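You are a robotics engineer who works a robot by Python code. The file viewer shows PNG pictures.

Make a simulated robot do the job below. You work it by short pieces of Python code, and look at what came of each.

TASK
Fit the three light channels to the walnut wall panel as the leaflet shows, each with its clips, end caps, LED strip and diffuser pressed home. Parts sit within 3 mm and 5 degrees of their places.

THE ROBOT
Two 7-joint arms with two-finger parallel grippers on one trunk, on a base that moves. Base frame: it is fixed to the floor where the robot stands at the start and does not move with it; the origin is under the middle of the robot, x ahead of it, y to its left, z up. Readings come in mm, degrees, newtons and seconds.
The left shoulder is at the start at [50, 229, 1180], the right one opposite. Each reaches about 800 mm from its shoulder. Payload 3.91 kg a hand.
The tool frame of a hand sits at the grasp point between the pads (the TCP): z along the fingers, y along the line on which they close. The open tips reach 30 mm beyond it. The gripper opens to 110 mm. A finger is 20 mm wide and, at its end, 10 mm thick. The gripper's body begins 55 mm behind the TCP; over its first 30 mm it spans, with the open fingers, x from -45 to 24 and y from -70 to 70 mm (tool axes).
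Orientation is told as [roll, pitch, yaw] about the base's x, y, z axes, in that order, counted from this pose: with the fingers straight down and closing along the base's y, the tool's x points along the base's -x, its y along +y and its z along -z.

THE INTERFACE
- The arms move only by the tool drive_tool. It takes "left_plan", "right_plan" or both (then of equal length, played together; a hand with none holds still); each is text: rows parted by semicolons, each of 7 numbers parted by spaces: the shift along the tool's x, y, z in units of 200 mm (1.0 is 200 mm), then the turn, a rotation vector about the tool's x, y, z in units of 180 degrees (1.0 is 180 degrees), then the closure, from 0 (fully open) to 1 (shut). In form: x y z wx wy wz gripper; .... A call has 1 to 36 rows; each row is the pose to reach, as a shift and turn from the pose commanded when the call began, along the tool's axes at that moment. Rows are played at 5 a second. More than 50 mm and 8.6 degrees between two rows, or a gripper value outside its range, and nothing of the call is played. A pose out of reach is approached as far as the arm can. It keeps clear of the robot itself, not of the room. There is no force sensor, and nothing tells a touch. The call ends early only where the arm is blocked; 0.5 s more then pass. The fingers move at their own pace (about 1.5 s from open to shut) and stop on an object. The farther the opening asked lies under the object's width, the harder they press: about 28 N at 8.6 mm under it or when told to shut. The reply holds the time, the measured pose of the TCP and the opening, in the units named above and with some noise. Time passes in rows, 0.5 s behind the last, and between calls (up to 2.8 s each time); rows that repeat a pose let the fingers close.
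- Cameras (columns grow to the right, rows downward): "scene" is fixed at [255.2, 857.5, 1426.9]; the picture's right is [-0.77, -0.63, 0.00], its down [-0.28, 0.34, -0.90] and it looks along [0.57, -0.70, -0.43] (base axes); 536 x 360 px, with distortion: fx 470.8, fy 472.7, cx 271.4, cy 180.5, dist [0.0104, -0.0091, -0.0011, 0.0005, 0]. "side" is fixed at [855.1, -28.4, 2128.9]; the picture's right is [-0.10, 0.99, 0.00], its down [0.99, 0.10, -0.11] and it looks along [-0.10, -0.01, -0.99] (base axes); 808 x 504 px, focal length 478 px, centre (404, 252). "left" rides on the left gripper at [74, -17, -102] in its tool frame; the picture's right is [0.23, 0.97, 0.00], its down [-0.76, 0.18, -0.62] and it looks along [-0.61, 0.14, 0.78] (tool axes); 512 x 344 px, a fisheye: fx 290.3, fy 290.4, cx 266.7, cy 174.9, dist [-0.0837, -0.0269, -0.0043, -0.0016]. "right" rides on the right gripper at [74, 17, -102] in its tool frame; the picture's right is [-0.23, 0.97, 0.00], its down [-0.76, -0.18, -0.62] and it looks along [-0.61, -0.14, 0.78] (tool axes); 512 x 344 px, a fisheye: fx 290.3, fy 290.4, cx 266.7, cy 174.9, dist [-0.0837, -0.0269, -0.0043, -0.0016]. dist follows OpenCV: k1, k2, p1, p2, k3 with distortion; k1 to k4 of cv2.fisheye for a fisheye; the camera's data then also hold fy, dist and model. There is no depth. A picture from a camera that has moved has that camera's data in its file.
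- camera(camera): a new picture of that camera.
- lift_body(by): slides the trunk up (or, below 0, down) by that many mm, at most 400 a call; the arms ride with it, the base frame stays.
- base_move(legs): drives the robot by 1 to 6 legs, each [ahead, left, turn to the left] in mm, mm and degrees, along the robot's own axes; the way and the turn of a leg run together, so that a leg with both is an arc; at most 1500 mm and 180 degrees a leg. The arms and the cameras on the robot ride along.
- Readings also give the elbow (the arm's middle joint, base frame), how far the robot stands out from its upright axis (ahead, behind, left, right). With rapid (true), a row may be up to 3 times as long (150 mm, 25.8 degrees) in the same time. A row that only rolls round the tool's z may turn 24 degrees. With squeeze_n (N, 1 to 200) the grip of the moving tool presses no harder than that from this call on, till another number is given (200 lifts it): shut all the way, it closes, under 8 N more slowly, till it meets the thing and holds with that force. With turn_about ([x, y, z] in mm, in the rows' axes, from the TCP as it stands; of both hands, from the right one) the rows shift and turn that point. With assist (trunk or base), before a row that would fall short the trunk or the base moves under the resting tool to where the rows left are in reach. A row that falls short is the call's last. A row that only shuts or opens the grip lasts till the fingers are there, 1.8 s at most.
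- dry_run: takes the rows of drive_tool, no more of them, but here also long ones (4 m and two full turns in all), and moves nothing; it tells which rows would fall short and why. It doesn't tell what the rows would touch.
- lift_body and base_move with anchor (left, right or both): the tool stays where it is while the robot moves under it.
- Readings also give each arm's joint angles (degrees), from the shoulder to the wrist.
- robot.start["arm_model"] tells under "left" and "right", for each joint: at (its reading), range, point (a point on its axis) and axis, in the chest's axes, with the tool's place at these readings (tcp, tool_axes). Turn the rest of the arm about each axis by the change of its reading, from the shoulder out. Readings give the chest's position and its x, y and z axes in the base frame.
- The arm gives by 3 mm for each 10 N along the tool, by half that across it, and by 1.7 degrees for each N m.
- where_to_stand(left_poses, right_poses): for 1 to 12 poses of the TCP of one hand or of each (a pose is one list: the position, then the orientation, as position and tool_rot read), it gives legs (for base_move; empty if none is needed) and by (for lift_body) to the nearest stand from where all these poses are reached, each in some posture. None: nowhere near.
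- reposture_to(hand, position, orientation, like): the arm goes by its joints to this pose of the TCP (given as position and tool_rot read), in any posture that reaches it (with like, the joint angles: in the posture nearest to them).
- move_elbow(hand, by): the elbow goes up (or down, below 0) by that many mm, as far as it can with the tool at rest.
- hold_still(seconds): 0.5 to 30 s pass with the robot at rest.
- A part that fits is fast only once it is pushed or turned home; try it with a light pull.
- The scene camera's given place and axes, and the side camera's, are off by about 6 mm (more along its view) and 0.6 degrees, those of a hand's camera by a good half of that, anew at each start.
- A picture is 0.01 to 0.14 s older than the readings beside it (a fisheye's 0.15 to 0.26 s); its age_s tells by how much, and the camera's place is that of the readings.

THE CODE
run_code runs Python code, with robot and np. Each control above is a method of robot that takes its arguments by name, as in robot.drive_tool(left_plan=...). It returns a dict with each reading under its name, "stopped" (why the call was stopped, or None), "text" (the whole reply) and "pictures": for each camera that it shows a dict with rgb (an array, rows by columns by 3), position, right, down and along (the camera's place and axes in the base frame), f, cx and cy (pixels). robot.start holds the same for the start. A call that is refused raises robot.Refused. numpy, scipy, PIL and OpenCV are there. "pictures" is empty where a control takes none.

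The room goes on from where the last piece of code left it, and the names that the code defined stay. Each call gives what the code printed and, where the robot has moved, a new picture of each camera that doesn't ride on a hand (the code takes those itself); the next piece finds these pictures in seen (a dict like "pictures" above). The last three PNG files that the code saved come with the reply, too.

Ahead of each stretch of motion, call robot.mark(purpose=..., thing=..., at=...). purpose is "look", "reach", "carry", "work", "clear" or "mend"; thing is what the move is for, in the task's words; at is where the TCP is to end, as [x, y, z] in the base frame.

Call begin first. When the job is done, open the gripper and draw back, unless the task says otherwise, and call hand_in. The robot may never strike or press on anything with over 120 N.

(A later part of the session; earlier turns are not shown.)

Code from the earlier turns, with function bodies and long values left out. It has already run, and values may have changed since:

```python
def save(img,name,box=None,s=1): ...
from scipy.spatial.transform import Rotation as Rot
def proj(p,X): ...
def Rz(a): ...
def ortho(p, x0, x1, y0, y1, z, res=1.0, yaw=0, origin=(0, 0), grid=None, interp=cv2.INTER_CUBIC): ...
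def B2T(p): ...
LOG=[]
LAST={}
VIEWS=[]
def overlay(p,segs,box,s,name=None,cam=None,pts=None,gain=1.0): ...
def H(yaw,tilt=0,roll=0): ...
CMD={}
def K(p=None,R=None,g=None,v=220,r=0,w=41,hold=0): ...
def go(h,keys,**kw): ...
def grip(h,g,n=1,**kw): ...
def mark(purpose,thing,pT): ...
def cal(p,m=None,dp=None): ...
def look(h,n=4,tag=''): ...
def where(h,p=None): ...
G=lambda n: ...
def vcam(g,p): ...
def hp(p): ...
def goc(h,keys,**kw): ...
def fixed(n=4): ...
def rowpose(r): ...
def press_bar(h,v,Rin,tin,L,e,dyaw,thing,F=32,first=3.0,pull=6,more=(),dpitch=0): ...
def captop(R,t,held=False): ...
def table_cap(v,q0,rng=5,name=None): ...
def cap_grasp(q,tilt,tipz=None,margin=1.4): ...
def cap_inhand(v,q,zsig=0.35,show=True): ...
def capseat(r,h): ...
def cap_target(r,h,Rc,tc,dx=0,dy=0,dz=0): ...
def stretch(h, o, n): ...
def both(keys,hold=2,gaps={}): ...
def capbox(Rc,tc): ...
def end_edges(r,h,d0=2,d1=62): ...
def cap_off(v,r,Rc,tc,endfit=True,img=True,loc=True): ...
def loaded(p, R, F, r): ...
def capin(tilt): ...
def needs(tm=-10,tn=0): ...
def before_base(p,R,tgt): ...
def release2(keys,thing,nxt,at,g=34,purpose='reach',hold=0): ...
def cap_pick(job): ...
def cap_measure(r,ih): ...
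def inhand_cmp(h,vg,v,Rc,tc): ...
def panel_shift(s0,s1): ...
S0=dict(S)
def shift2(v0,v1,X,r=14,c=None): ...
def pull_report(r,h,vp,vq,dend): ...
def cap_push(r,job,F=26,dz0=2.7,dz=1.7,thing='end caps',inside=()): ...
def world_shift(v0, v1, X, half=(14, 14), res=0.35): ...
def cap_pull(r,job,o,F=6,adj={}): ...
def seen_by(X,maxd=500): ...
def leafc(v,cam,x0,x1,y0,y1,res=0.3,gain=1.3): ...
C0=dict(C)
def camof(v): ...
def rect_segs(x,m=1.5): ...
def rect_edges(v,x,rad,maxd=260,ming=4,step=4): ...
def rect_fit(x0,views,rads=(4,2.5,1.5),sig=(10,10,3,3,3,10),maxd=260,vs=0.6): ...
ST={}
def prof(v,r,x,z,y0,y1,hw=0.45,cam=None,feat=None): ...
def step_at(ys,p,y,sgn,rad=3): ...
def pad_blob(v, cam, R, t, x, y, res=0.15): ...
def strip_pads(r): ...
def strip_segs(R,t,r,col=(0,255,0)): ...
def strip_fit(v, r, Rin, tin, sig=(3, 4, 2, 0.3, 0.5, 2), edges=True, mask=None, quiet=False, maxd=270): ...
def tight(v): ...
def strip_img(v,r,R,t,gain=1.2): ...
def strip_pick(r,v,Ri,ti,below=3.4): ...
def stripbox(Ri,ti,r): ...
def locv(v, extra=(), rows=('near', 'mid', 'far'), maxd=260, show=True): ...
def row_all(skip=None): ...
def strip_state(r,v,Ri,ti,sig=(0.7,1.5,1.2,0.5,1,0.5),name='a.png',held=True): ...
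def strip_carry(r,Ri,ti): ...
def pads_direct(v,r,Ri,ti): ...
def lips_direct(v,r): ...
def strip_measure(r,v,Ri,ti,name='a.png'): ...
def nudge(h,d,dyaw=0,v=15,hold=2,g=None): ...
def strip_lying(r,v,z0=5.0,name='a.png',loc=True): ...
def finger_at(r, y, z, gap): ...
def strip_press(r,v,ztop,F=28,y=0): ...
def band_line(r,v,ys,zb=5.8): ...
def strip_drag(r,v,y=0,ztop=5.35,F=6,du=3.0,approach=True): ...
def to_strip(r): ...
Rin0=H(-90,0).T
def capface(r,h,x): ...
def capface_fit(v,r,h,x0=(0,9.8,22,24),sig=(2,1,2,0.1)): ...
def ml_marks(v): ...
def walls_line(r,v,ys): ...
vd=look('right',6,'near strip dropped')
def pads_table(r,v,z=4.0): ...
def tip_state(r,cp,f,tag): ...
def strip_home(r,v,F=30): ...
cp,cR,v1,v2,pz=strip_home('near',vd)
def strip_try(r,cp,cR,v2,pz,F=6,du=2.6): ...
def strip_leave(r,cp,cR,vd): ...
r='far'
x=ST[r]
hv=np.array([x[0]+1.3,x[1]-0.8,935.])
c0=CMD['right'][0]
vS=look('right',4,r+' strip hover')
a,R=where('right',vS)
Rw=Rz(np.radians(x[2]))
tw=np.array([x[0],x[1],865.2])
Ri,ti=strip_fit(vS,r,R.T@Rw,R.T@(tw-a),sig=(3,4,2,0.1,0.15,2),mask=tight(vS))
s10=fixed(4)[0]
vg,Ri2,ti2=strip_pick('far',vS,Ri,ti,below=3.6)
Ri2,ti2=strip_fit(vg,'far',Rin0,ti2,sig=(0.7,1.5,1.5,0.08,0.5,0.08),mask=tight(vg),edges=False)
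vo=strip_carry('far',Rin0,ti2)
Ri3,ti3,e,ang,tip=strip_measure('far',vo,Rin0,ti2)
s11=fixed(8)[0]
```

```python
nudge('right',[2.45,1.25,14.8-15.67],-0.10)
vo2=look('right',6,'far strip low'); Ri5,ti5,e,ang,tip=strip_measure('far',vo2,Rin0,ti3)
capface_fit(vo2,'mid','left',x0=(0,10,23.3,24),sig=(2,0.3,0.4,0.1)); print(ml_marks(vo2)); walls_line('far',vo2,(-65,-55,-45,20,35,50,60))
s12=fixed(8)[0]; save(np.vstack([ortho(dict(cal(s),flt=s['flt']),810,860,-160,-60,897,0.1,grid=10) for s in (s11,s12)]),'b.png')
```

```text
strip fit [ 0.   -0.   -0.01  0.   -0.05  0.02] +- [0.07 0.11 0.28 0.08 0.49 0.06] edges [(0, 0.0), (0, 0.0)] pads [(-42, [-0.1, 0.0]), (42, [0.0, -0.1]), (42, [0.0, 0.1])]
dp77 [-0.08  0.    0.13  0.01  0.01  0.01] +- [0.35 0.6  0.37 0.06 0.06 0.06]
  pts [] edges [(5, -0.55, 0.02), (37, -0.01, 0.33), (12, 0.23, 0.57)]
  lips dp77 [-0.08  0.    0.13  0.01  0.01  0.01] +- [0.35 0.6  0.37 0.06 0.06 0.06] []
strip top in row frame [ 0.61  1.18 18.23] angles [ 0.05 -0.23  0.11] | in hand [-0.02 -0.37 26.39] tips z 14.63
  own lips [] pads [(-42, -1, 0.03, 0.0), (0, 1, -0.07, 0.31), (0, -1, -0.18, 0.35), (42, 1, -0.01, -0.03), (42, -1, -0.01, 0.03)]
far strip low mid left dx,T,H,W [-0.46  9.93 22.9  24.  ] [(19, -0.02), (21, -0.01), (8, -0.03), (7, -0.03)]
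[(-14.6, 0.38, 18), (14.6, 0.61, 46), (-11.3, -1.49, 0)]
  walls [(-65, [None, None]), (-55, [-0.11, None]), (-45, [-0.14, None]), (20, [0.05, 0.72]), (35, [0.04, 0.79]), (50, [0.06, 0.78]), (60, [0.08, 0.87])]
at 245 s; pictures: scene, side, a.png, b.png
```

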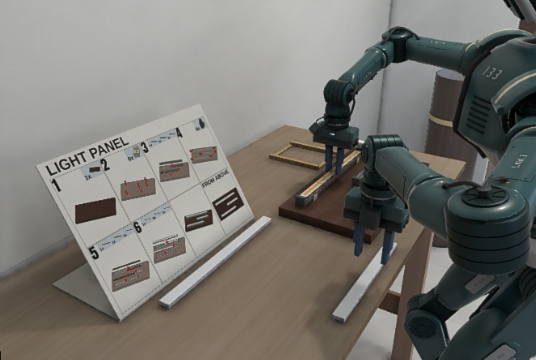

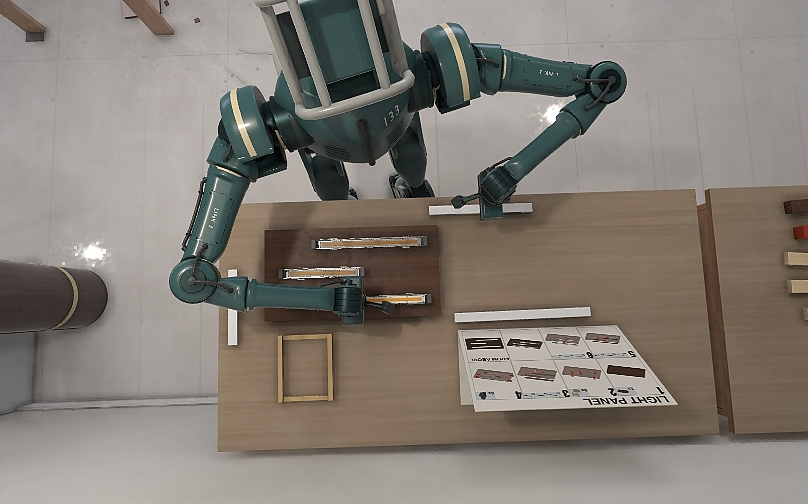

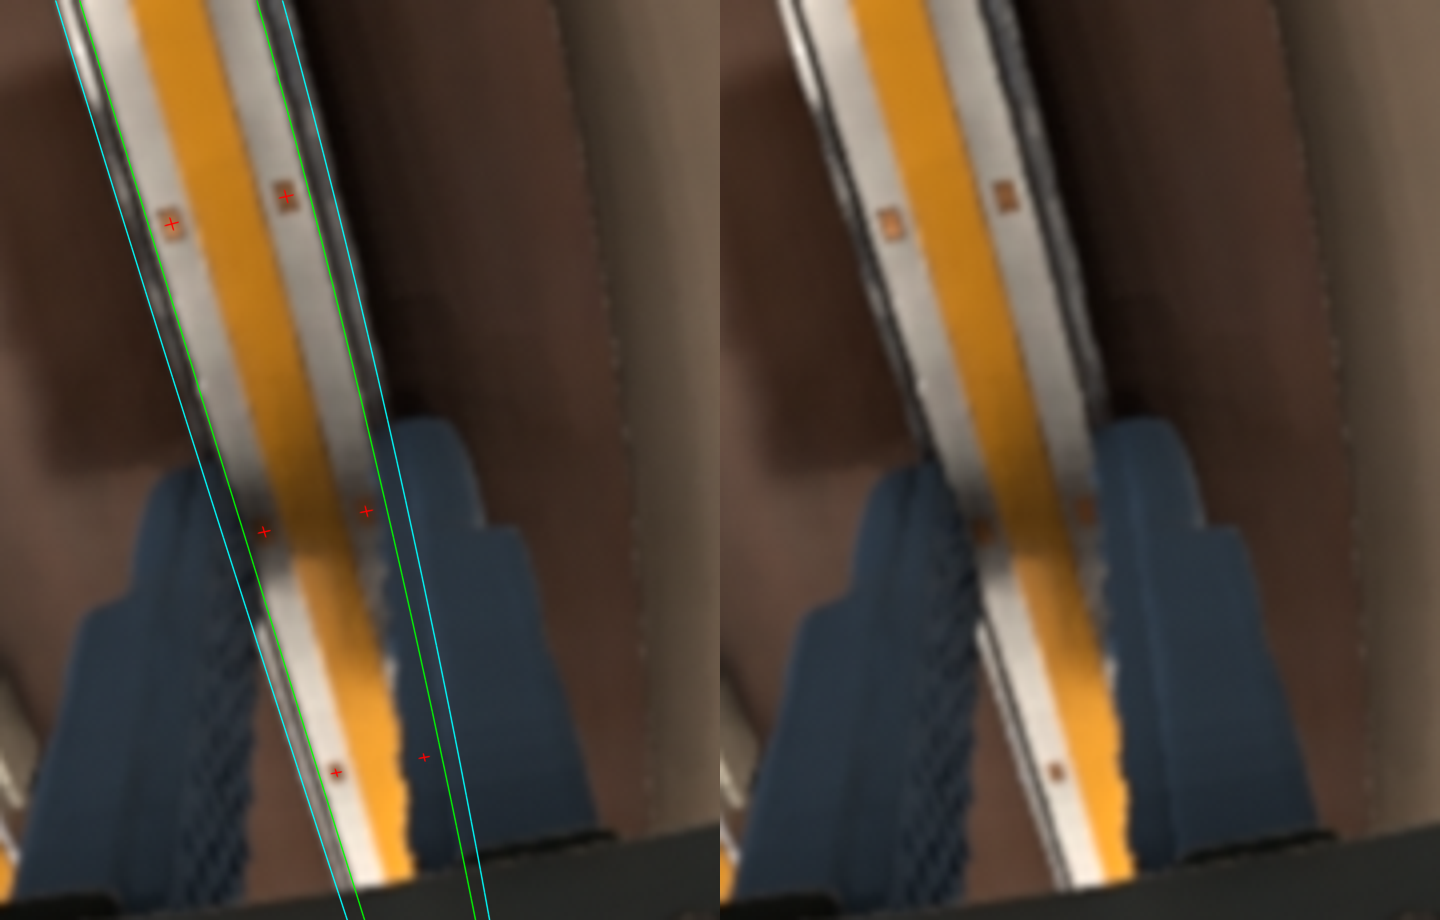

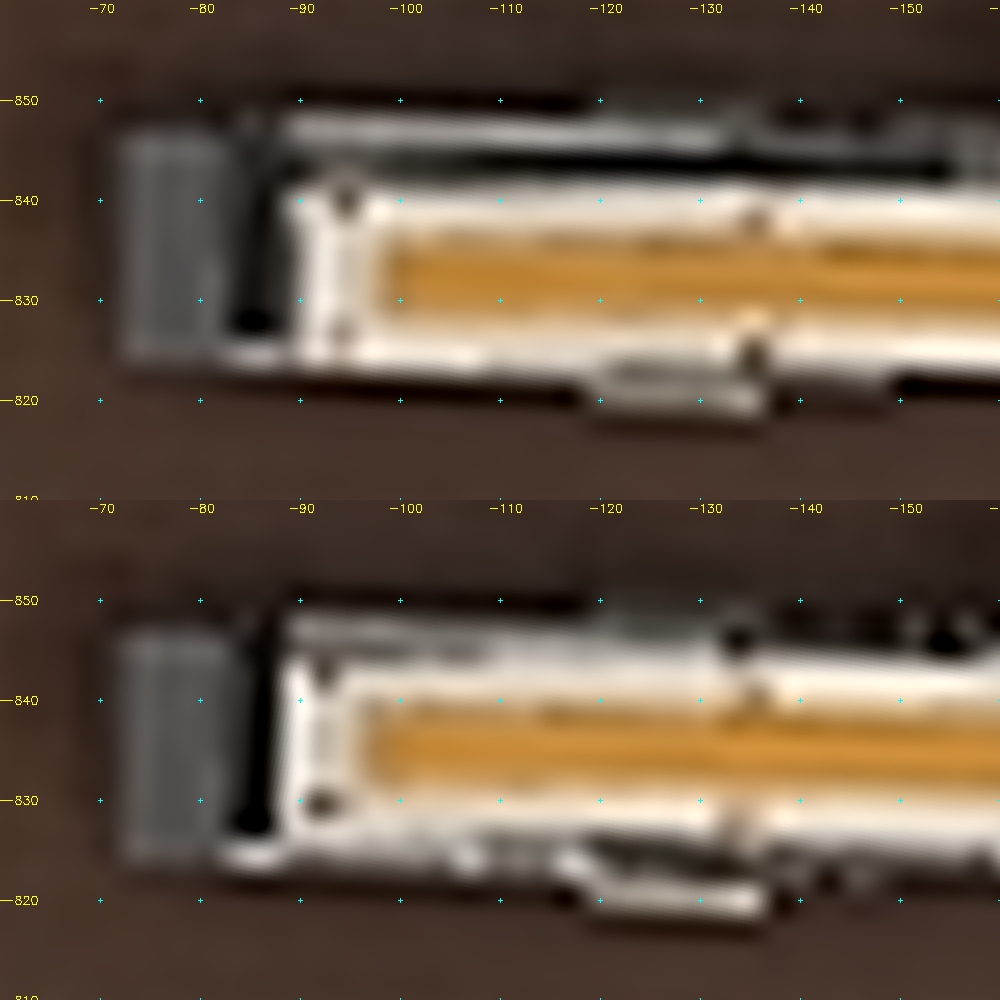

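```python
mark('clear','LED strip',CMD['right'][0]); grip('right',24.0,3)
vd=look('right',6,'far strip dropped'); e,ang=strip_lying('far',vd); band_line('far',vd,(-70,-55,-35,-15,15,30,45,60),zb=6)
capface_fit(vd,'mid','left',x0=(0,10,23.3,24),sig=(2,0.3,0.4,0.1)); print(ml_marks(vd)); pd0=pads_table('far',vd)
s13=fixed(8)[0]; save(np.vstack([ortho(dict(cal(s),flt=s['flt']),810,860,-160,-60,885,0.1,grid=10) for s in (s12,s13)]),'b.png')
```

```text
dp78 [-0.63  0.01 -0.39  0.02  0.01  0.04] +- [0.13 0.6  0.24 0.06 0.06 0.06]
  pts [] edges [(5, -0.58, 0.02), (37, -0.01, 0.32), (11, 0.37, 0.55), (20, -0.05, 0.37)]
  lips dp78 [-0.63  0.01 -0.39  0.02  0.01  0.04] +- [0.13 0.6  0.24 0.06 0.06 0.06] []
strip fit [ 0.05  0.44 -0.38 -0.16 -1.82  0.11] +- [0.09 0.22 0.55 0.51 1.6  0.11] edges [(0, 0.0), (0, 0.0)] pads [(-42, [-0.1, -0.1]), (0, [-0.2, -0.1]), (0, [1.8, 1.9]), (42, [-0.1, 0.1]), (42, [0.0, -0.3])]
strip top in row frame [0.05 0.44 4.62] angles [-0.16 -1.82  0.11] tips [ 0.45  1.29 14.11] gap 24.4
  pads against the nominal [(-42, -1, 0.25, 0.74), (0, 1, 0.13, 0.47), (0, -1, -1.48, 1.93), (42, 1, 0.05, 0.56), (42, -1, 0.02, 0.41)]
far strip dropped (y, band centre, width, walls centre, width) [(-55, 0.13, 7.31, -1.48, 22.0), (-35, 0.12, 7.56, -1.26, 22.2), (-15, 0.2, 7.78, -0.52, 23.8), (15, -0.08, 7.8, 0.12, 24.4), (30, -0.01, 7.78, 0.25, 24.2), (45, 0.0, 7.54, 0.17, 24.7), (60, -0.06, 7.67, 0.02, 24.6)]
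far strip dropped mid left dx,T,H,W [-0.85  9.88 23.05 23.99] [(20, 0.0), (21, -0.01), (8, 0.01), (7, -0.05)]
[(-14.6, 1.04, 18), (14.6, 1.07, 46), (-11.3, -3.29, 1)]
  pads at z=4 [(-42, 1, 0.08, -0.44), (-42, -1, 0.09, -0.08), (0, 1, 0.07, -0.05), (0, -1, -0.6, 1.62), (42, 1, -0.02, 0.34), (42, -1, -0.14, 0.19)]
at 246 s; pictures: scene, side, a.png, b.png
```

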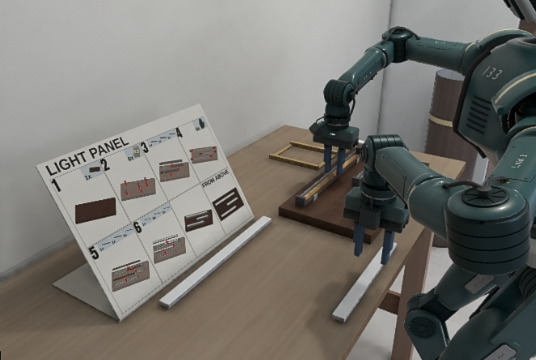

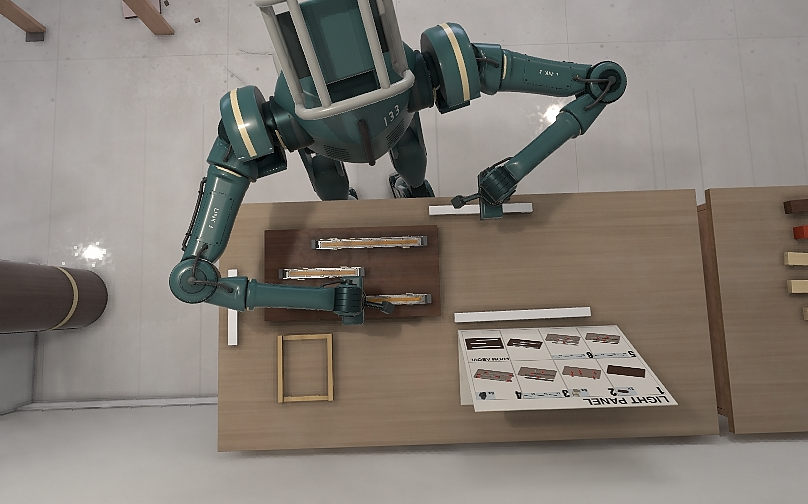

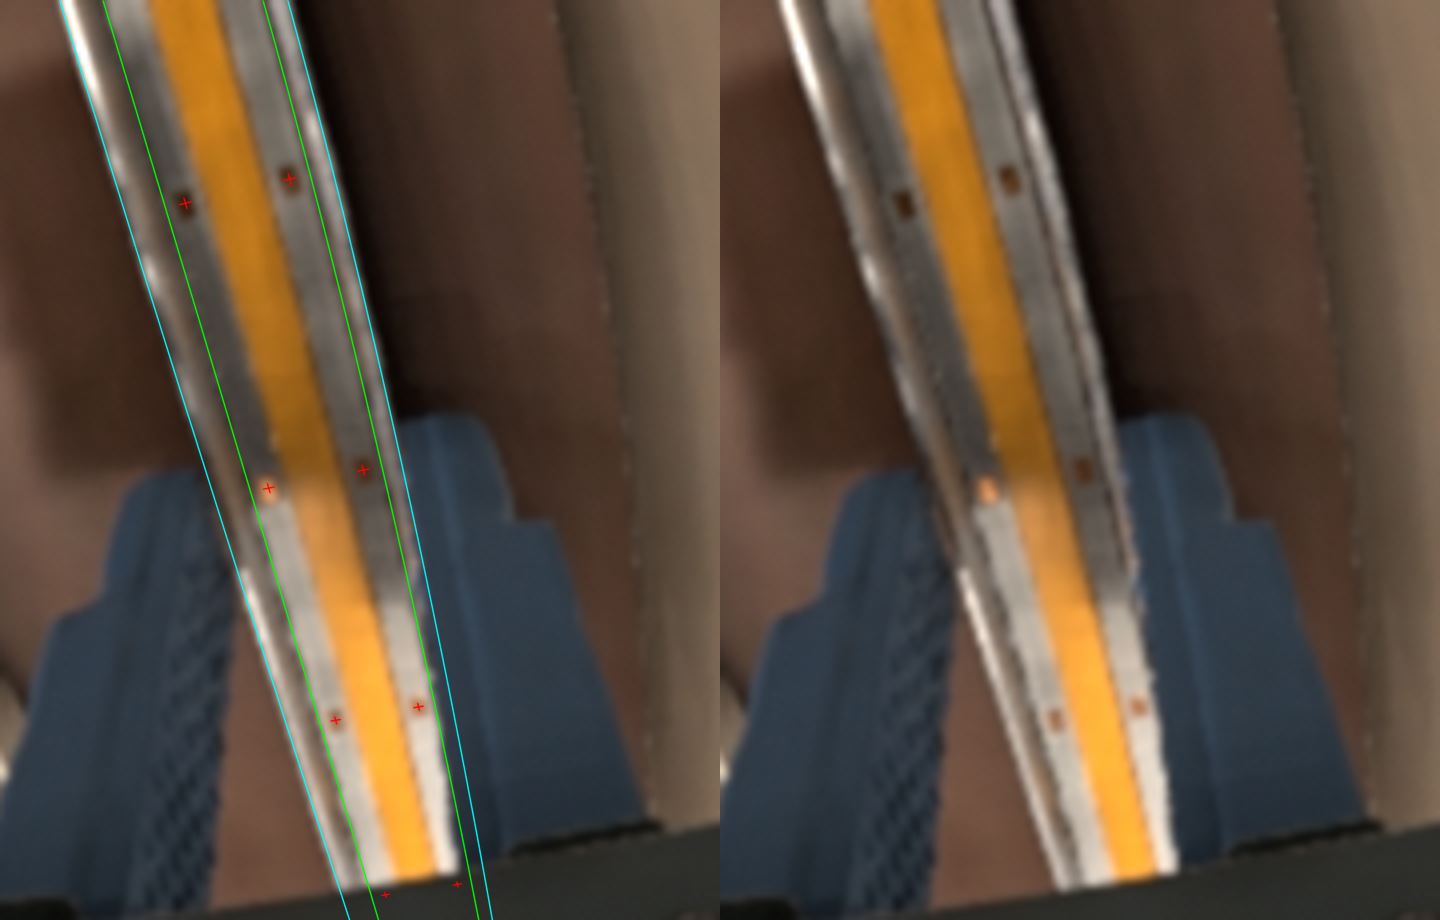

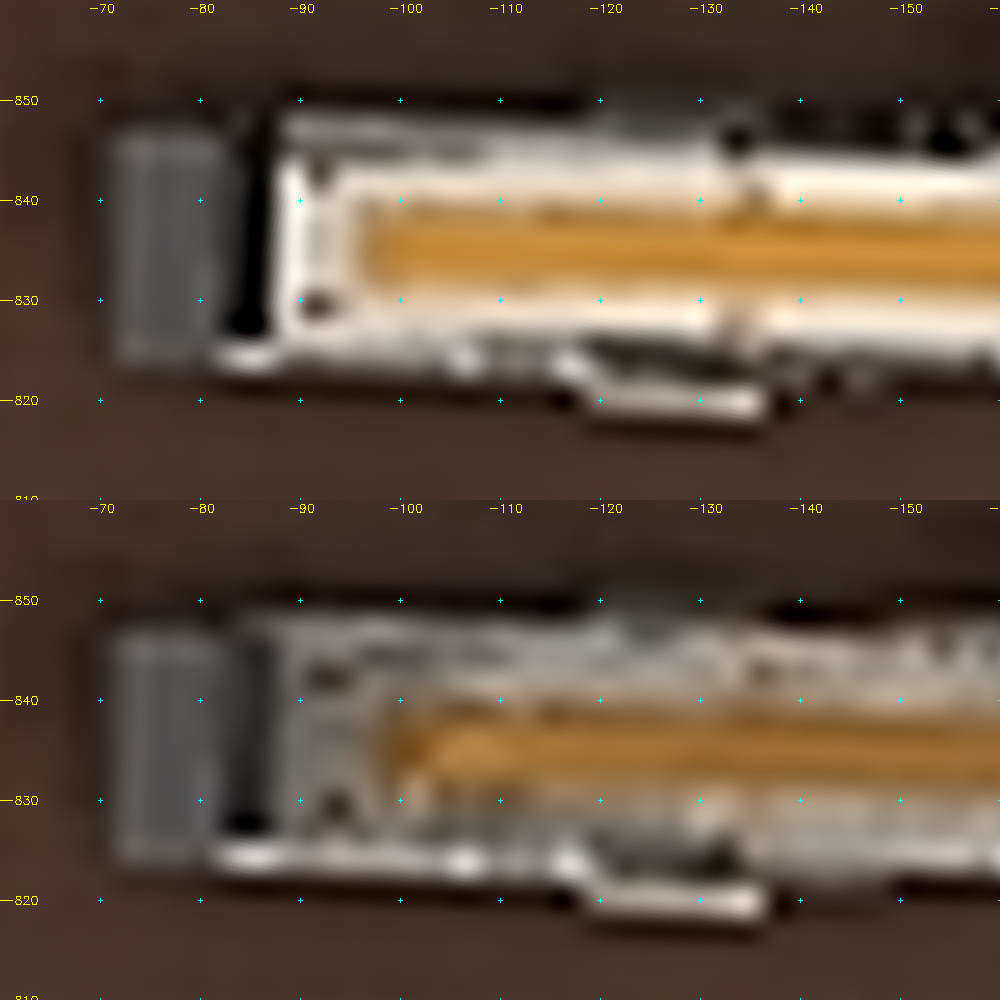

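```python
cp,cR,v1,v2,pz=strip_home('far',vd)
if pz[3][2]<5.6: v3=strip_try('far',cp,cR,v2,pz)
Rw,tw=rowpose('far')
save(np.vstack([ortho(dict(vcam(G,v),flt=v['flt']*1.5),-18,18,-85,70,tw[2]+4.0,0.105,yaw=np.radians(-0.59),origin=tw[:2],grid=10) for v in (vd,v1,v2)]),'b.png')
```

```text
touched fingertip [ 0.9  -0.77 10.5 ] force [ -6.7   4.3 -16.9]
pressed fingertip [ 1.16 -0.28  5.36] force [ -8.6   1.6 -30.1]
dragged fingertip [3.2  0.76 5.61] force [-5.1 -5.5 -6.4]
far strip pressed (y, band centre, width, walls centre, width) [(15, -0.06, 7.59, 0.08, 24.5), (30, -0.03, 7.77, 0.11, 24.4), (45, 0.0, 7.54, 0.04, 24.5), (60, -0.06, 7.83, 0.02, 24.5)]
far strip dragged (y, band centre, width, walls centre, width) [(15, 0.01, 7.68, 0.05, 24.5), (30, -0.1, 7.69, 0.03, 24.4), (45, 0.03, 7.72, 0.05, 24.4), (60, -0.08, 7.83, 0.01, 24.4)]
at 250 s; pictures: scene, side, b.png
```

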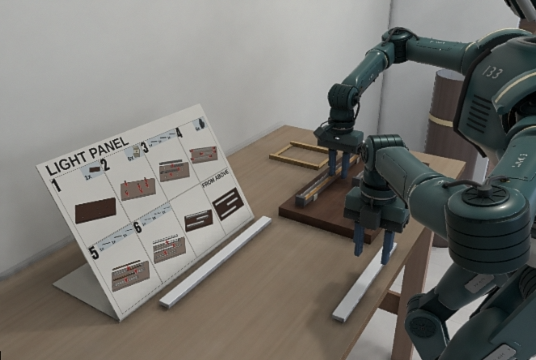

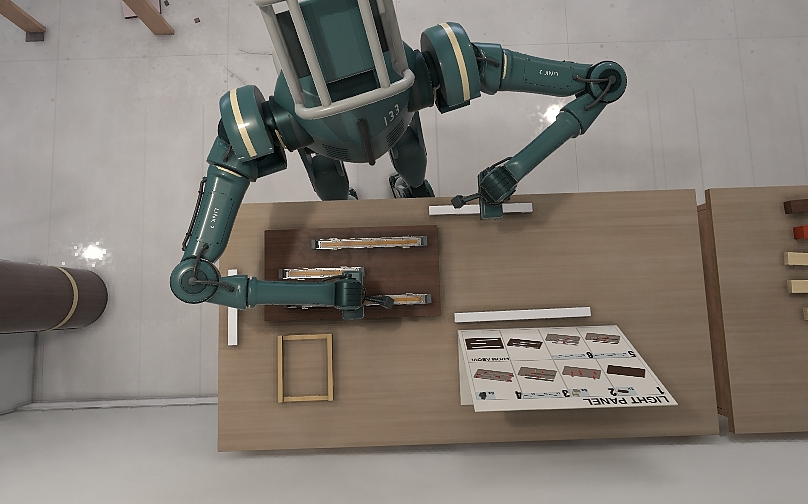

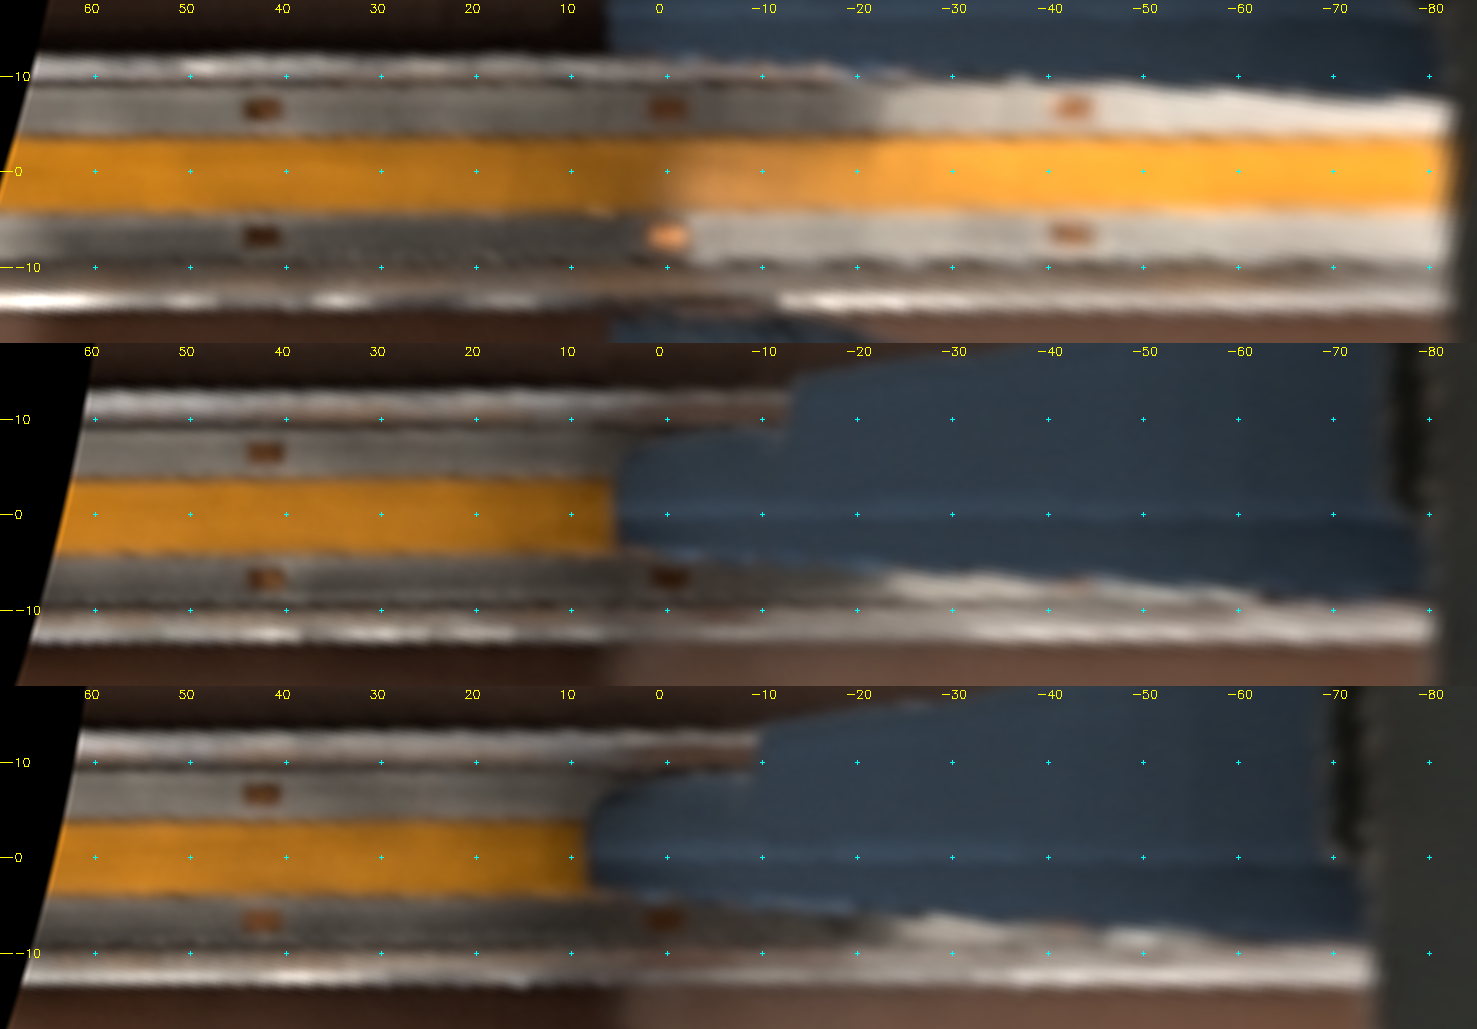

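```python
for L in LOG[-6:]: print(L['time_s'],B2T(L['right_position']).round(1),L['right_tool_rot'],L['right_finger_gap'],L['chest position'],np.round(L['right_joint angles'],1))
for v in (vd,v1,v2,v3): print(v['tag'],v['cmd'][0].round(2),hp(v)[0].round(2),(hp(v)[0]-v['cmd'][0]).round(2),np.degrees(Rot.from_matrix(hp(v)[1]@v['cmd'][1].T).as_rotvec()).round(2),v['dp'].round(2))
v4,t4=tip_state('far',cp,pz[1].T@pz[2],'again'); pads_table('far',v4); pads_table('far',v2); pads_table('far',v1)
save(np.hstack([overlay(v,[],(200,0,360,230),3,gain=1.5) for v in (v1,v2,v3)]),'a.png')
```

```text
244.4 [ 831.1 -262.4  924.7] [0.2, 0.0, -82.9] 17.0 [408.6, -192.0, 1181.4] [  94.1   38.3 -107.3  107.3  -91.5   74.9   -4.6]
245.1 [ 834.  -260.2  923.3] [0.2, 0.0, -82.9] 17.0 [408.6, -192.1, 1181.4] [  93.8   37.9 -107.2  106.4  -91.5   74.8   -5. ]
246.1 [ 834.  -260.1  923.3] [0.2, 0.0, -82.9] 24.4 [408.6, -192.0, 1181.4] [  93.8   37.9 -107.2  106.4  -91.5   74.8   -5. ]
247.2 [ 817.5 -261.9  916.7] [-0.1, -0.2, -83.1] 24.4 [408.6, -192.0, 1181.4] [  93.    38.2 -107.7  109.4  -92.9   74.5   -1.8]
248.3 [ 817.8 -262.1  914. ] [-0.3, -0.1, -83.2] 23.7 [405.9, -192.2, 1181.6] [  92.6   38.2 -107.6  108.9  -92.9   74.2   -2.3]
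249.6 [ 821.  -260.3  915.4] [-0.3, -0.1, -83.2] 23.7 [407.1, -192.4, 1182.4] [  93.3   37.8 -108.5  108.4  -92.4   73.6   -2.5]
far strip dropped [ 836.28 -260.53  926.19] [ 833.77 -260.64  923.17] [-2.51 -0.11 -3.02] [ 0.05 -0.19  0.21] [-0.63  0.01 -0.39  0.02  0.01  0.04]
far strip touched [ 819.12 -261.61  917.58] [ 817.63 -262.36  919.63] [-1.49 -0.75  2.05] [-0.12 -0.05  0.07] [-0.05  0.01  3.14  0.02  0.09  0.  ]
far strip pressed [ 819.12 -261.61  908.48] [ 817.92 -261.96  914.51] [-1.2  -0.35  6.03] [ 0.02 -0.76  0.05] [ 0.46 -0.    0.18  0.01  0.    0.03]
far strip dragged [ 821.72 -261.64  915.84] [ 819.98 -260.92  914.76] [-1.74  0.72 -1.09] [ 0.01 -0.05  0.03] [-0.55  0.01 -0.43  0.01  0.01  0.02]
again fingertip [3.19 0.76 5.6 ] force [-5.1 -5.5 -6.4]
  pads at z=4 [(0, -1, 0.69, 0.46), (42, 1, -0.03, 0.36), (42, -1, 0.18, 0.8)]
  pads at z=4 [(0, -1, -0.07, 0.26), (42, 1, 0.06, 0.12), (42, -1, 0.06, 0.17)]
  pads at z=4 [(0, -1, -0.05, -0.29), (42, 1, -0.1, -0.25), (42, -1, 0.12, 0.28)]
at 250 s; pictures: a.png
```

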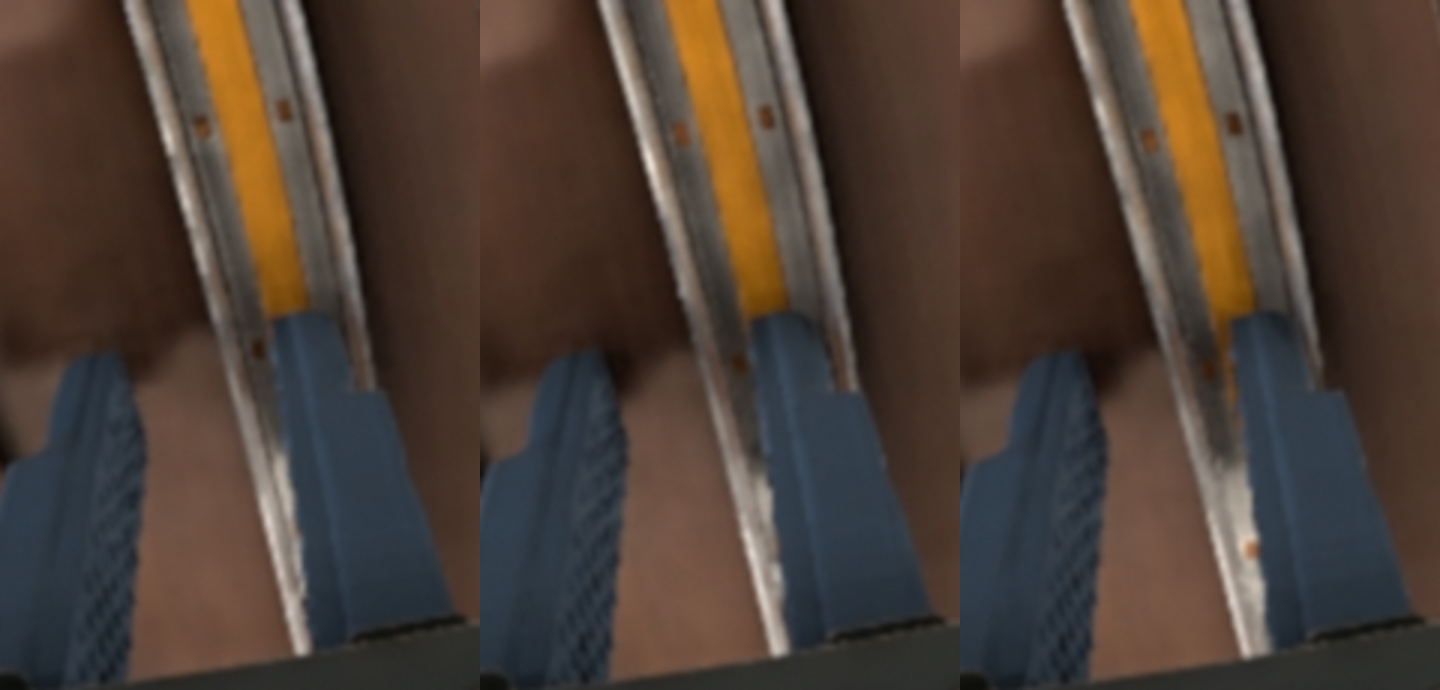

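```python
va,e=strip_leave('far',cp,cR,vd); pads_table('far',vd)
capface_fit(va,'mid','left',x0=(0,10,23.3,24),sig=(2,0.3,0.4,0.1)); print(ml_marks(va))
save(np.vstack([ortho(dict(vcam(G,v),flt=v['flt']*1.3),-18,18,-95,60,tw[2]+4.0,0.105,yaw=np.radians(-0.59),origin=tw[:2],grid=10) for v in (vd,va)]),'b.png')
```

```text
dp83 [-0.63  0.01 -0.79  0.01 -0.01  0.03] +- [0.14 0.6  0.26 0.06 0.06 0.06]
  pts [] edges [(38, -0.05, 0.34), (12, 0.42, 0.55), (21, -0.1, 0.42)]
  lips dp83 [-0.63  0.01 -0.79  0.01 -0.01  0.03] +- [0.14 0.6  0.26 0.06 0.06 0.06] []
strip fit [-0.23 -0.55 -2.89 -1.14  0.34  0.23] +- [0.15 0.31 0.98 0.82 1.39 0.14] edges [(0, 0.0), (0, 0.0)] pads [(-42, [-0.0, 0.1]), (-42, [-0.2, -0.2]), (0, [1.0, 2.1]), (42, [-0.2, -0.2]), (42, [0.1, -0.0])]
strip top in row frame [-0.23 -0.55  2.11] angles [-1.14  0.34  0.23] tips [ 2.17  0.67 25.94] gap 24.2
  pads against the nominal [(-42, -1, 0.35, 0.72), (0, -1, -0.15, 2.11), (42, 1, -0.01, 0.08), (42, -1, 0.17, 0.12)]
  pads at z=4 [(-42, 1, 0.06, 0.33), (-42, -1, 0.18, -0.03), (0, -1, -0.21, 1.73), (42, 1, -0.09, -0.12), (42, -1, -0.0, -0.07)]
  pads at z=4 [(-42, 1, 0.08, -0.44), (-42, -1, 0.09, -0.08), (0, 1, 0.07, -0.05), (0, -1, -0.6, 1.62), (42, 1, -0.02, 0.34), (42, -1, -0.14, 0.19)]
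far strip after mid left dx,T,H,W [-0.44  9.89 23.01 23.97] [(19, -0.01), (20, -0.01), (7, 0.06), (7, -0.11)]
[(-14.6, 0.79, 20), (14.6, 0.74, 31), (-11.3, -3.33, 2)]
at 251 s; pictures: scene, side, a.png, b.png
```

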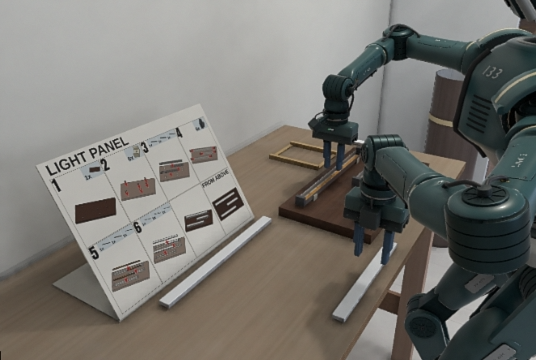

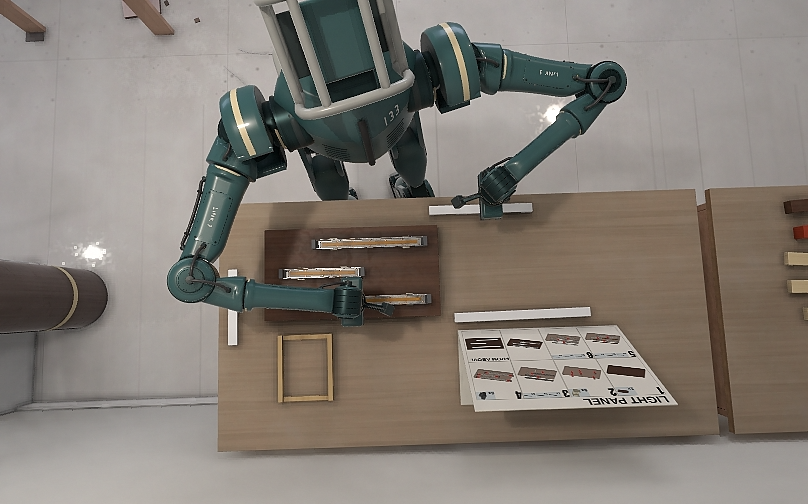

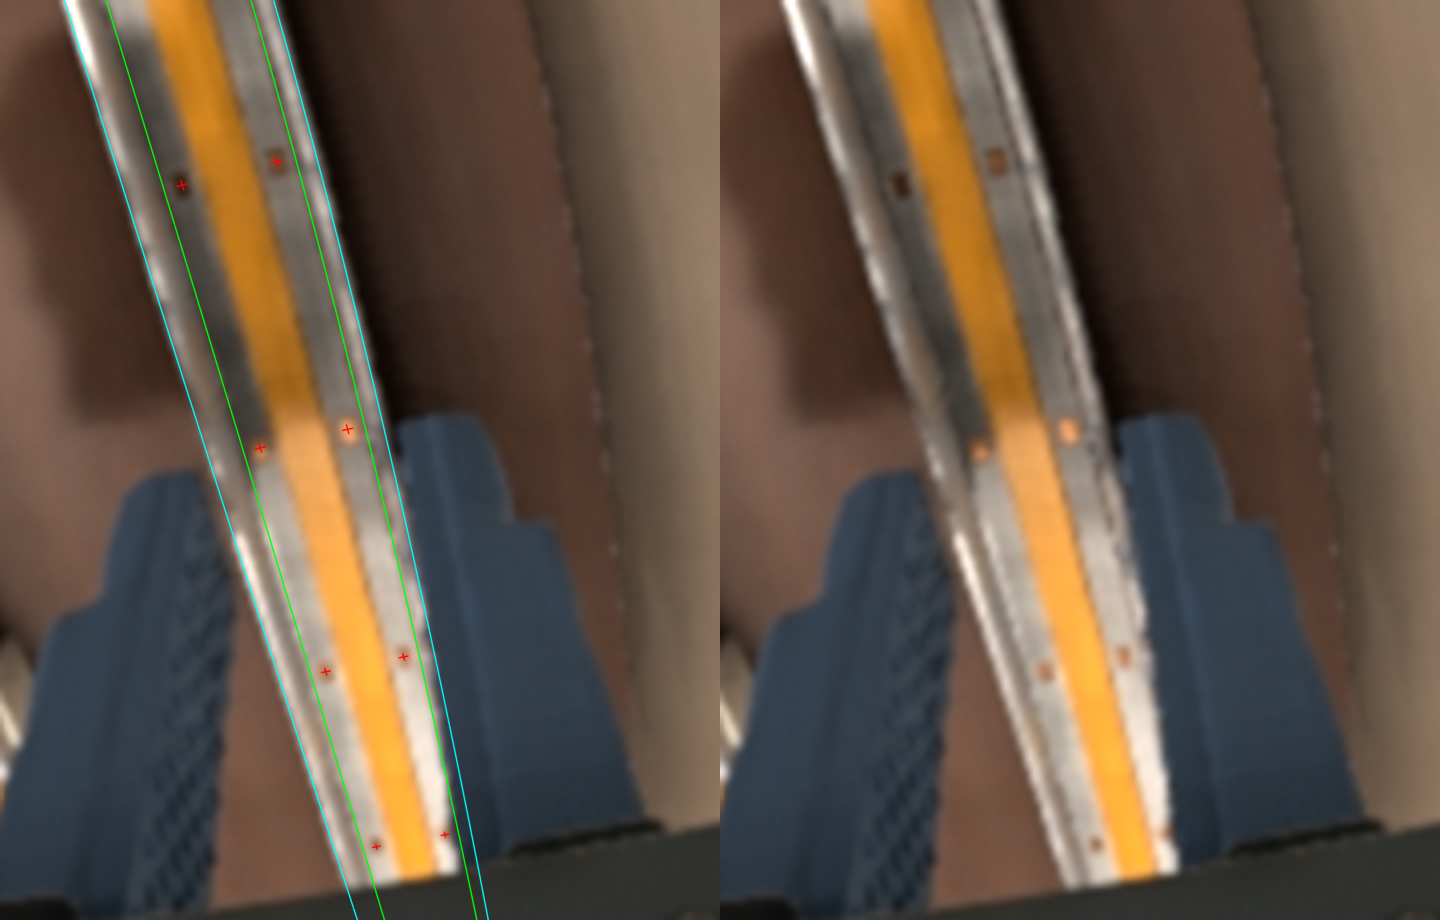

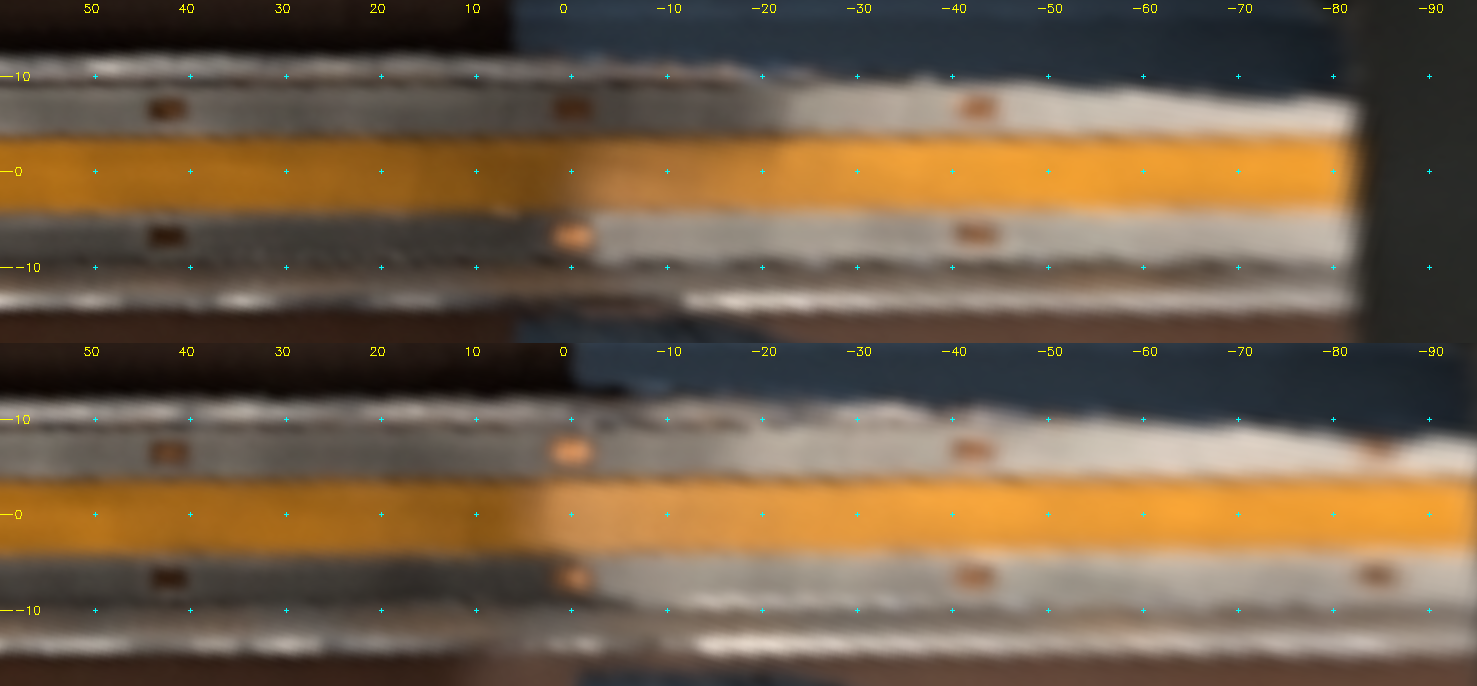

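```python
ends={'long R':[887,-11,858],'long L':[887,347,858],'med R':[601,-67,858],'med L':[601,212,858],'short far':[937,-594,858],'short near':[738,-594,858]}
cands=[]
for k,X in ends.items():
    X=np.array(X,float); out=[]
    for d,i,h,tag,uv in seen_by(X,330):
        c=camof(VIEWS[i])['position']-X; ax={'R':[0,-1,0],'L':[0,1,0],'r':[1,0,0] if 'far' in k else [-1,0,0]}[k[-1]]; f=c@ax/np.linalg.norm(c)
        if f>0.25: out.append((round(f/d*1000,2),i,tag,d,round(float(f),2)))
    out.sort(reverse=True); print(k,out[:4]); cands+=[(o[0],o[1],X) for o in out[:2]]
cands.sort(key=lambda c:-c[0]); ims=[]
for s,i,X in cands[:6]:
    v=VIEWS[i]; c=np.round(proj(camof(v),X)[0]).astype(int); c=np.clip(c,[32,32],[480,312]); ims.append(overlay(v,[],(c[0]-32,c[1]-32,c[0]+32,c[1]+32),8,gain=1.1)); print(i,X,camof(v)['position'].round(0))
while len(ims)<6: ims.append(0*ims[0])
save(np.vstack([np.hstack(ims[:3]),np.hstack(ims[3:])]),'a.png')
s14,c14=fixed(10)
save(np.hstack([overlay(c14,[],(150,280,190,320),16,gain=1.5),overlay(c14,[],(322,290,362,330),16,gain=1.5)]),'b.png')
```

```text
long R [(np.float64(3.04), 69, 'cap pushed', 209, 0.63), (np.float64(3.02), 71, 'cap pulled', 210, 0.63), (np.float64(2.99), 68, 'F before', 201, 0.6), (np.float64(1.77), 95, 'cap pulled', 279, 0.49)]
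long L []
med R [(np.float64(2.68), 87, 'C hover', 308, 0.82), (np.float64(1.93), 95, 'cap pulled', 206, 0.4), (np.float64(1.92), 93, 'cap pushed', 205, 0.39), (np.float64(1.66), 91, 'cap before', 201, 0.33)]
med L []
short far [(np.float64(2.74), 14, 'clip5 hover', 280, 0.77)]
short near [(np.float64(2.02), 76, 'cap gripped', 155, 0.31)]
69 [887. -11. 858.] [ 852. -144. 1016.]
71 [887. -11. 858.] [ 852. -144. 1017.]
14 [ 937. -594.  858.] [1152. -587. 1038.]
87 [601. -67. 858.] [ 687. -321. 1010.]
76 [ 738. -594.  858.] [ 690. -541.  995.]
95 [601. -67. 858.] [ 703. -149. 1017.]
at 251 s; pictures: a.png, b.png
```

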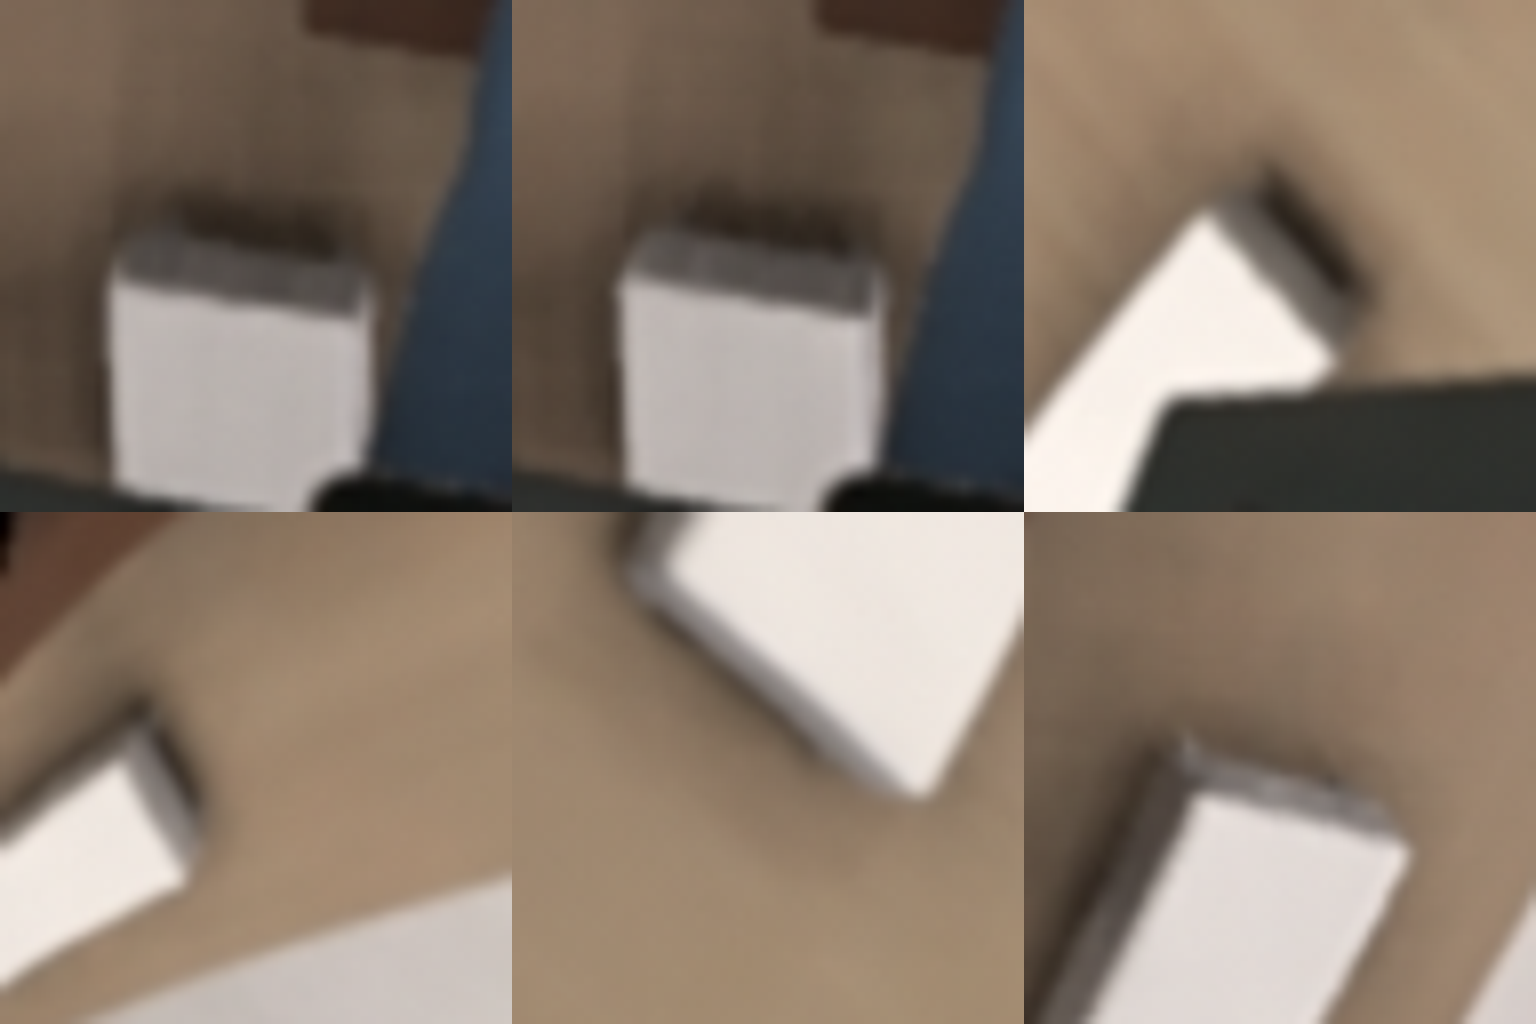

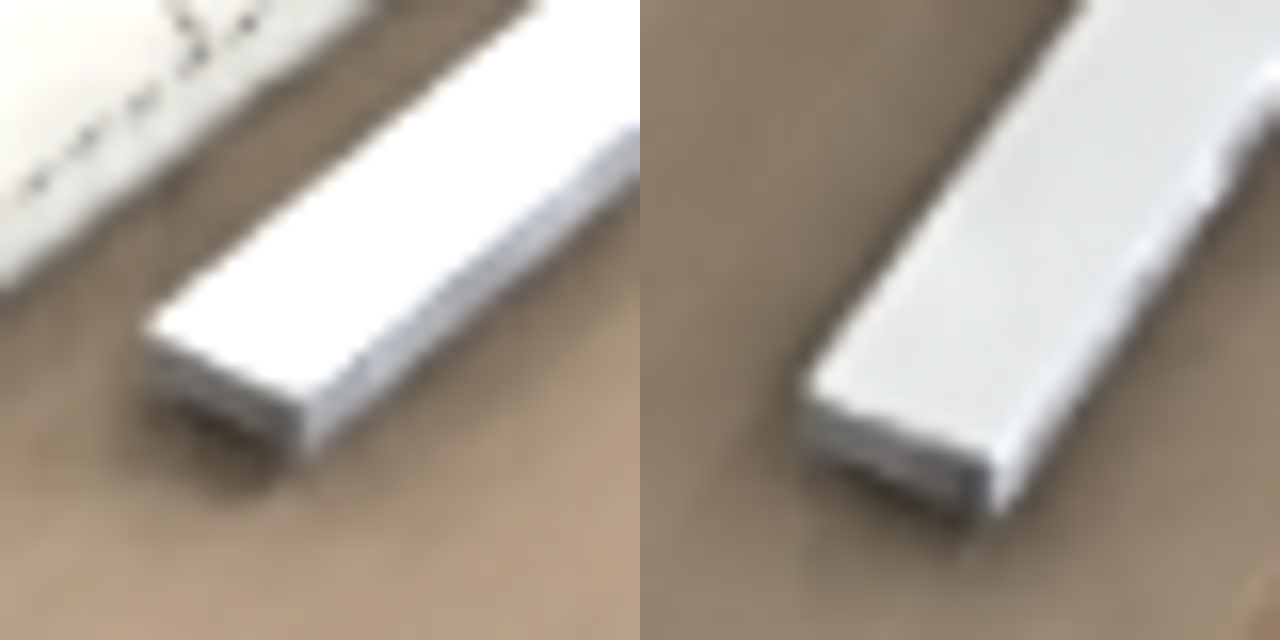

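```python
def views_of(X,maxd=260): return [VIEWS[i] for d,i,h,t,uv in seen_by(np.array(X,float),maxd)]
def uniq(vs,tol=8):
    out=[]
    for v in vs:
        if all(np.linalg.norm(camof(v)['position']-camof(w)['position'])>tol for w in out): out.append(v)
    return out
DF={}
for r,x0,pts in (('far',[887,168,0,863,24,359],([887,-10,863],[887,100,863],[887,200,863],[887,345,863])),('near',[601,72.5,0,863,24,279],([601,-66,863],[601,50,863],[601,150,863],[601,211,863])),('mid',[836,-594,90,863,24,199],([737,-594,863],[836,-594,863],[935,-594,863]))):
    vs=uniq(sum([views_of(p) for p in pts],[]))[:9]; print(r,[v['tag'] for v in vs])
    DF[r]=rect_fit(x0,vs+[S0,C0],rads=(4,2.5,1.5),sig=(5,5,2,3,2,3),maxd=330)
cam=cal(S0); ims=[]
for r in DF:
    x=DF[r]; ims.append(ortho(dict(cam,flt=S0['flt']),-22,22,-195,195,x[3],0.27,yaw=np.radians(x[2]),origin=x[:2],grid=20))
save(np.vstack(ims),'a.png')
```

```text
far ['F before', 'cap pushed', 'medium gripped', 'medium hover', 'F gripped', 'capF hover']
u,v,yaw,z,W,L [887.5  168.85   0.08 861.62  23.92 357.05] +- [0.53 0.75 0.09 0.92 0.21 1.5 ] [(3, 0, 14, 0.19), (1, 0, 11, 0.24), (61, 0, 0, 0.25), (48, 0, 0, 0.33), (40, 0, 0, 0.26), (67, 0, 0, 0.23), (66, 4, 4, 0.2), (66, 4, 3, 0.27)]
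near ['nl pressed', 'cap before', 'cap pushed', 'medium diffuser hover', 'cap gripped', 'D hover', 'capF hover']
u,v,yaw,z,W,L [600.52  74.85  -0.67 862.3   23.88 277.18] +- [0.6  0.48 0.05 0.76 0.15 0.9 ] [(33, 0, 13, 0.1), (24, 0, 12, 0.19), (18, 0, 12, 0.17), (94, 0, 0, 0.2), (79, 0, 0, 0.16), (104, 0, 9, 0.15), (16, 8, 0, 0.2), (50, 3, 3, 0.16), (44, 5, 4, 0.27)]
mid ['cap gripped']
u,v,yaw,z,W,L [ 836.11 -594.3    89.81  862.87   23.91  198.48] +- [0.89 0.86 0.37 1.21 0.8  1.64] [(4, 18, 0, 0.1), (36, 3, 3, 0.06), (19, 1, 0, 0.14)]
at 251 s; pictures: a.png
```

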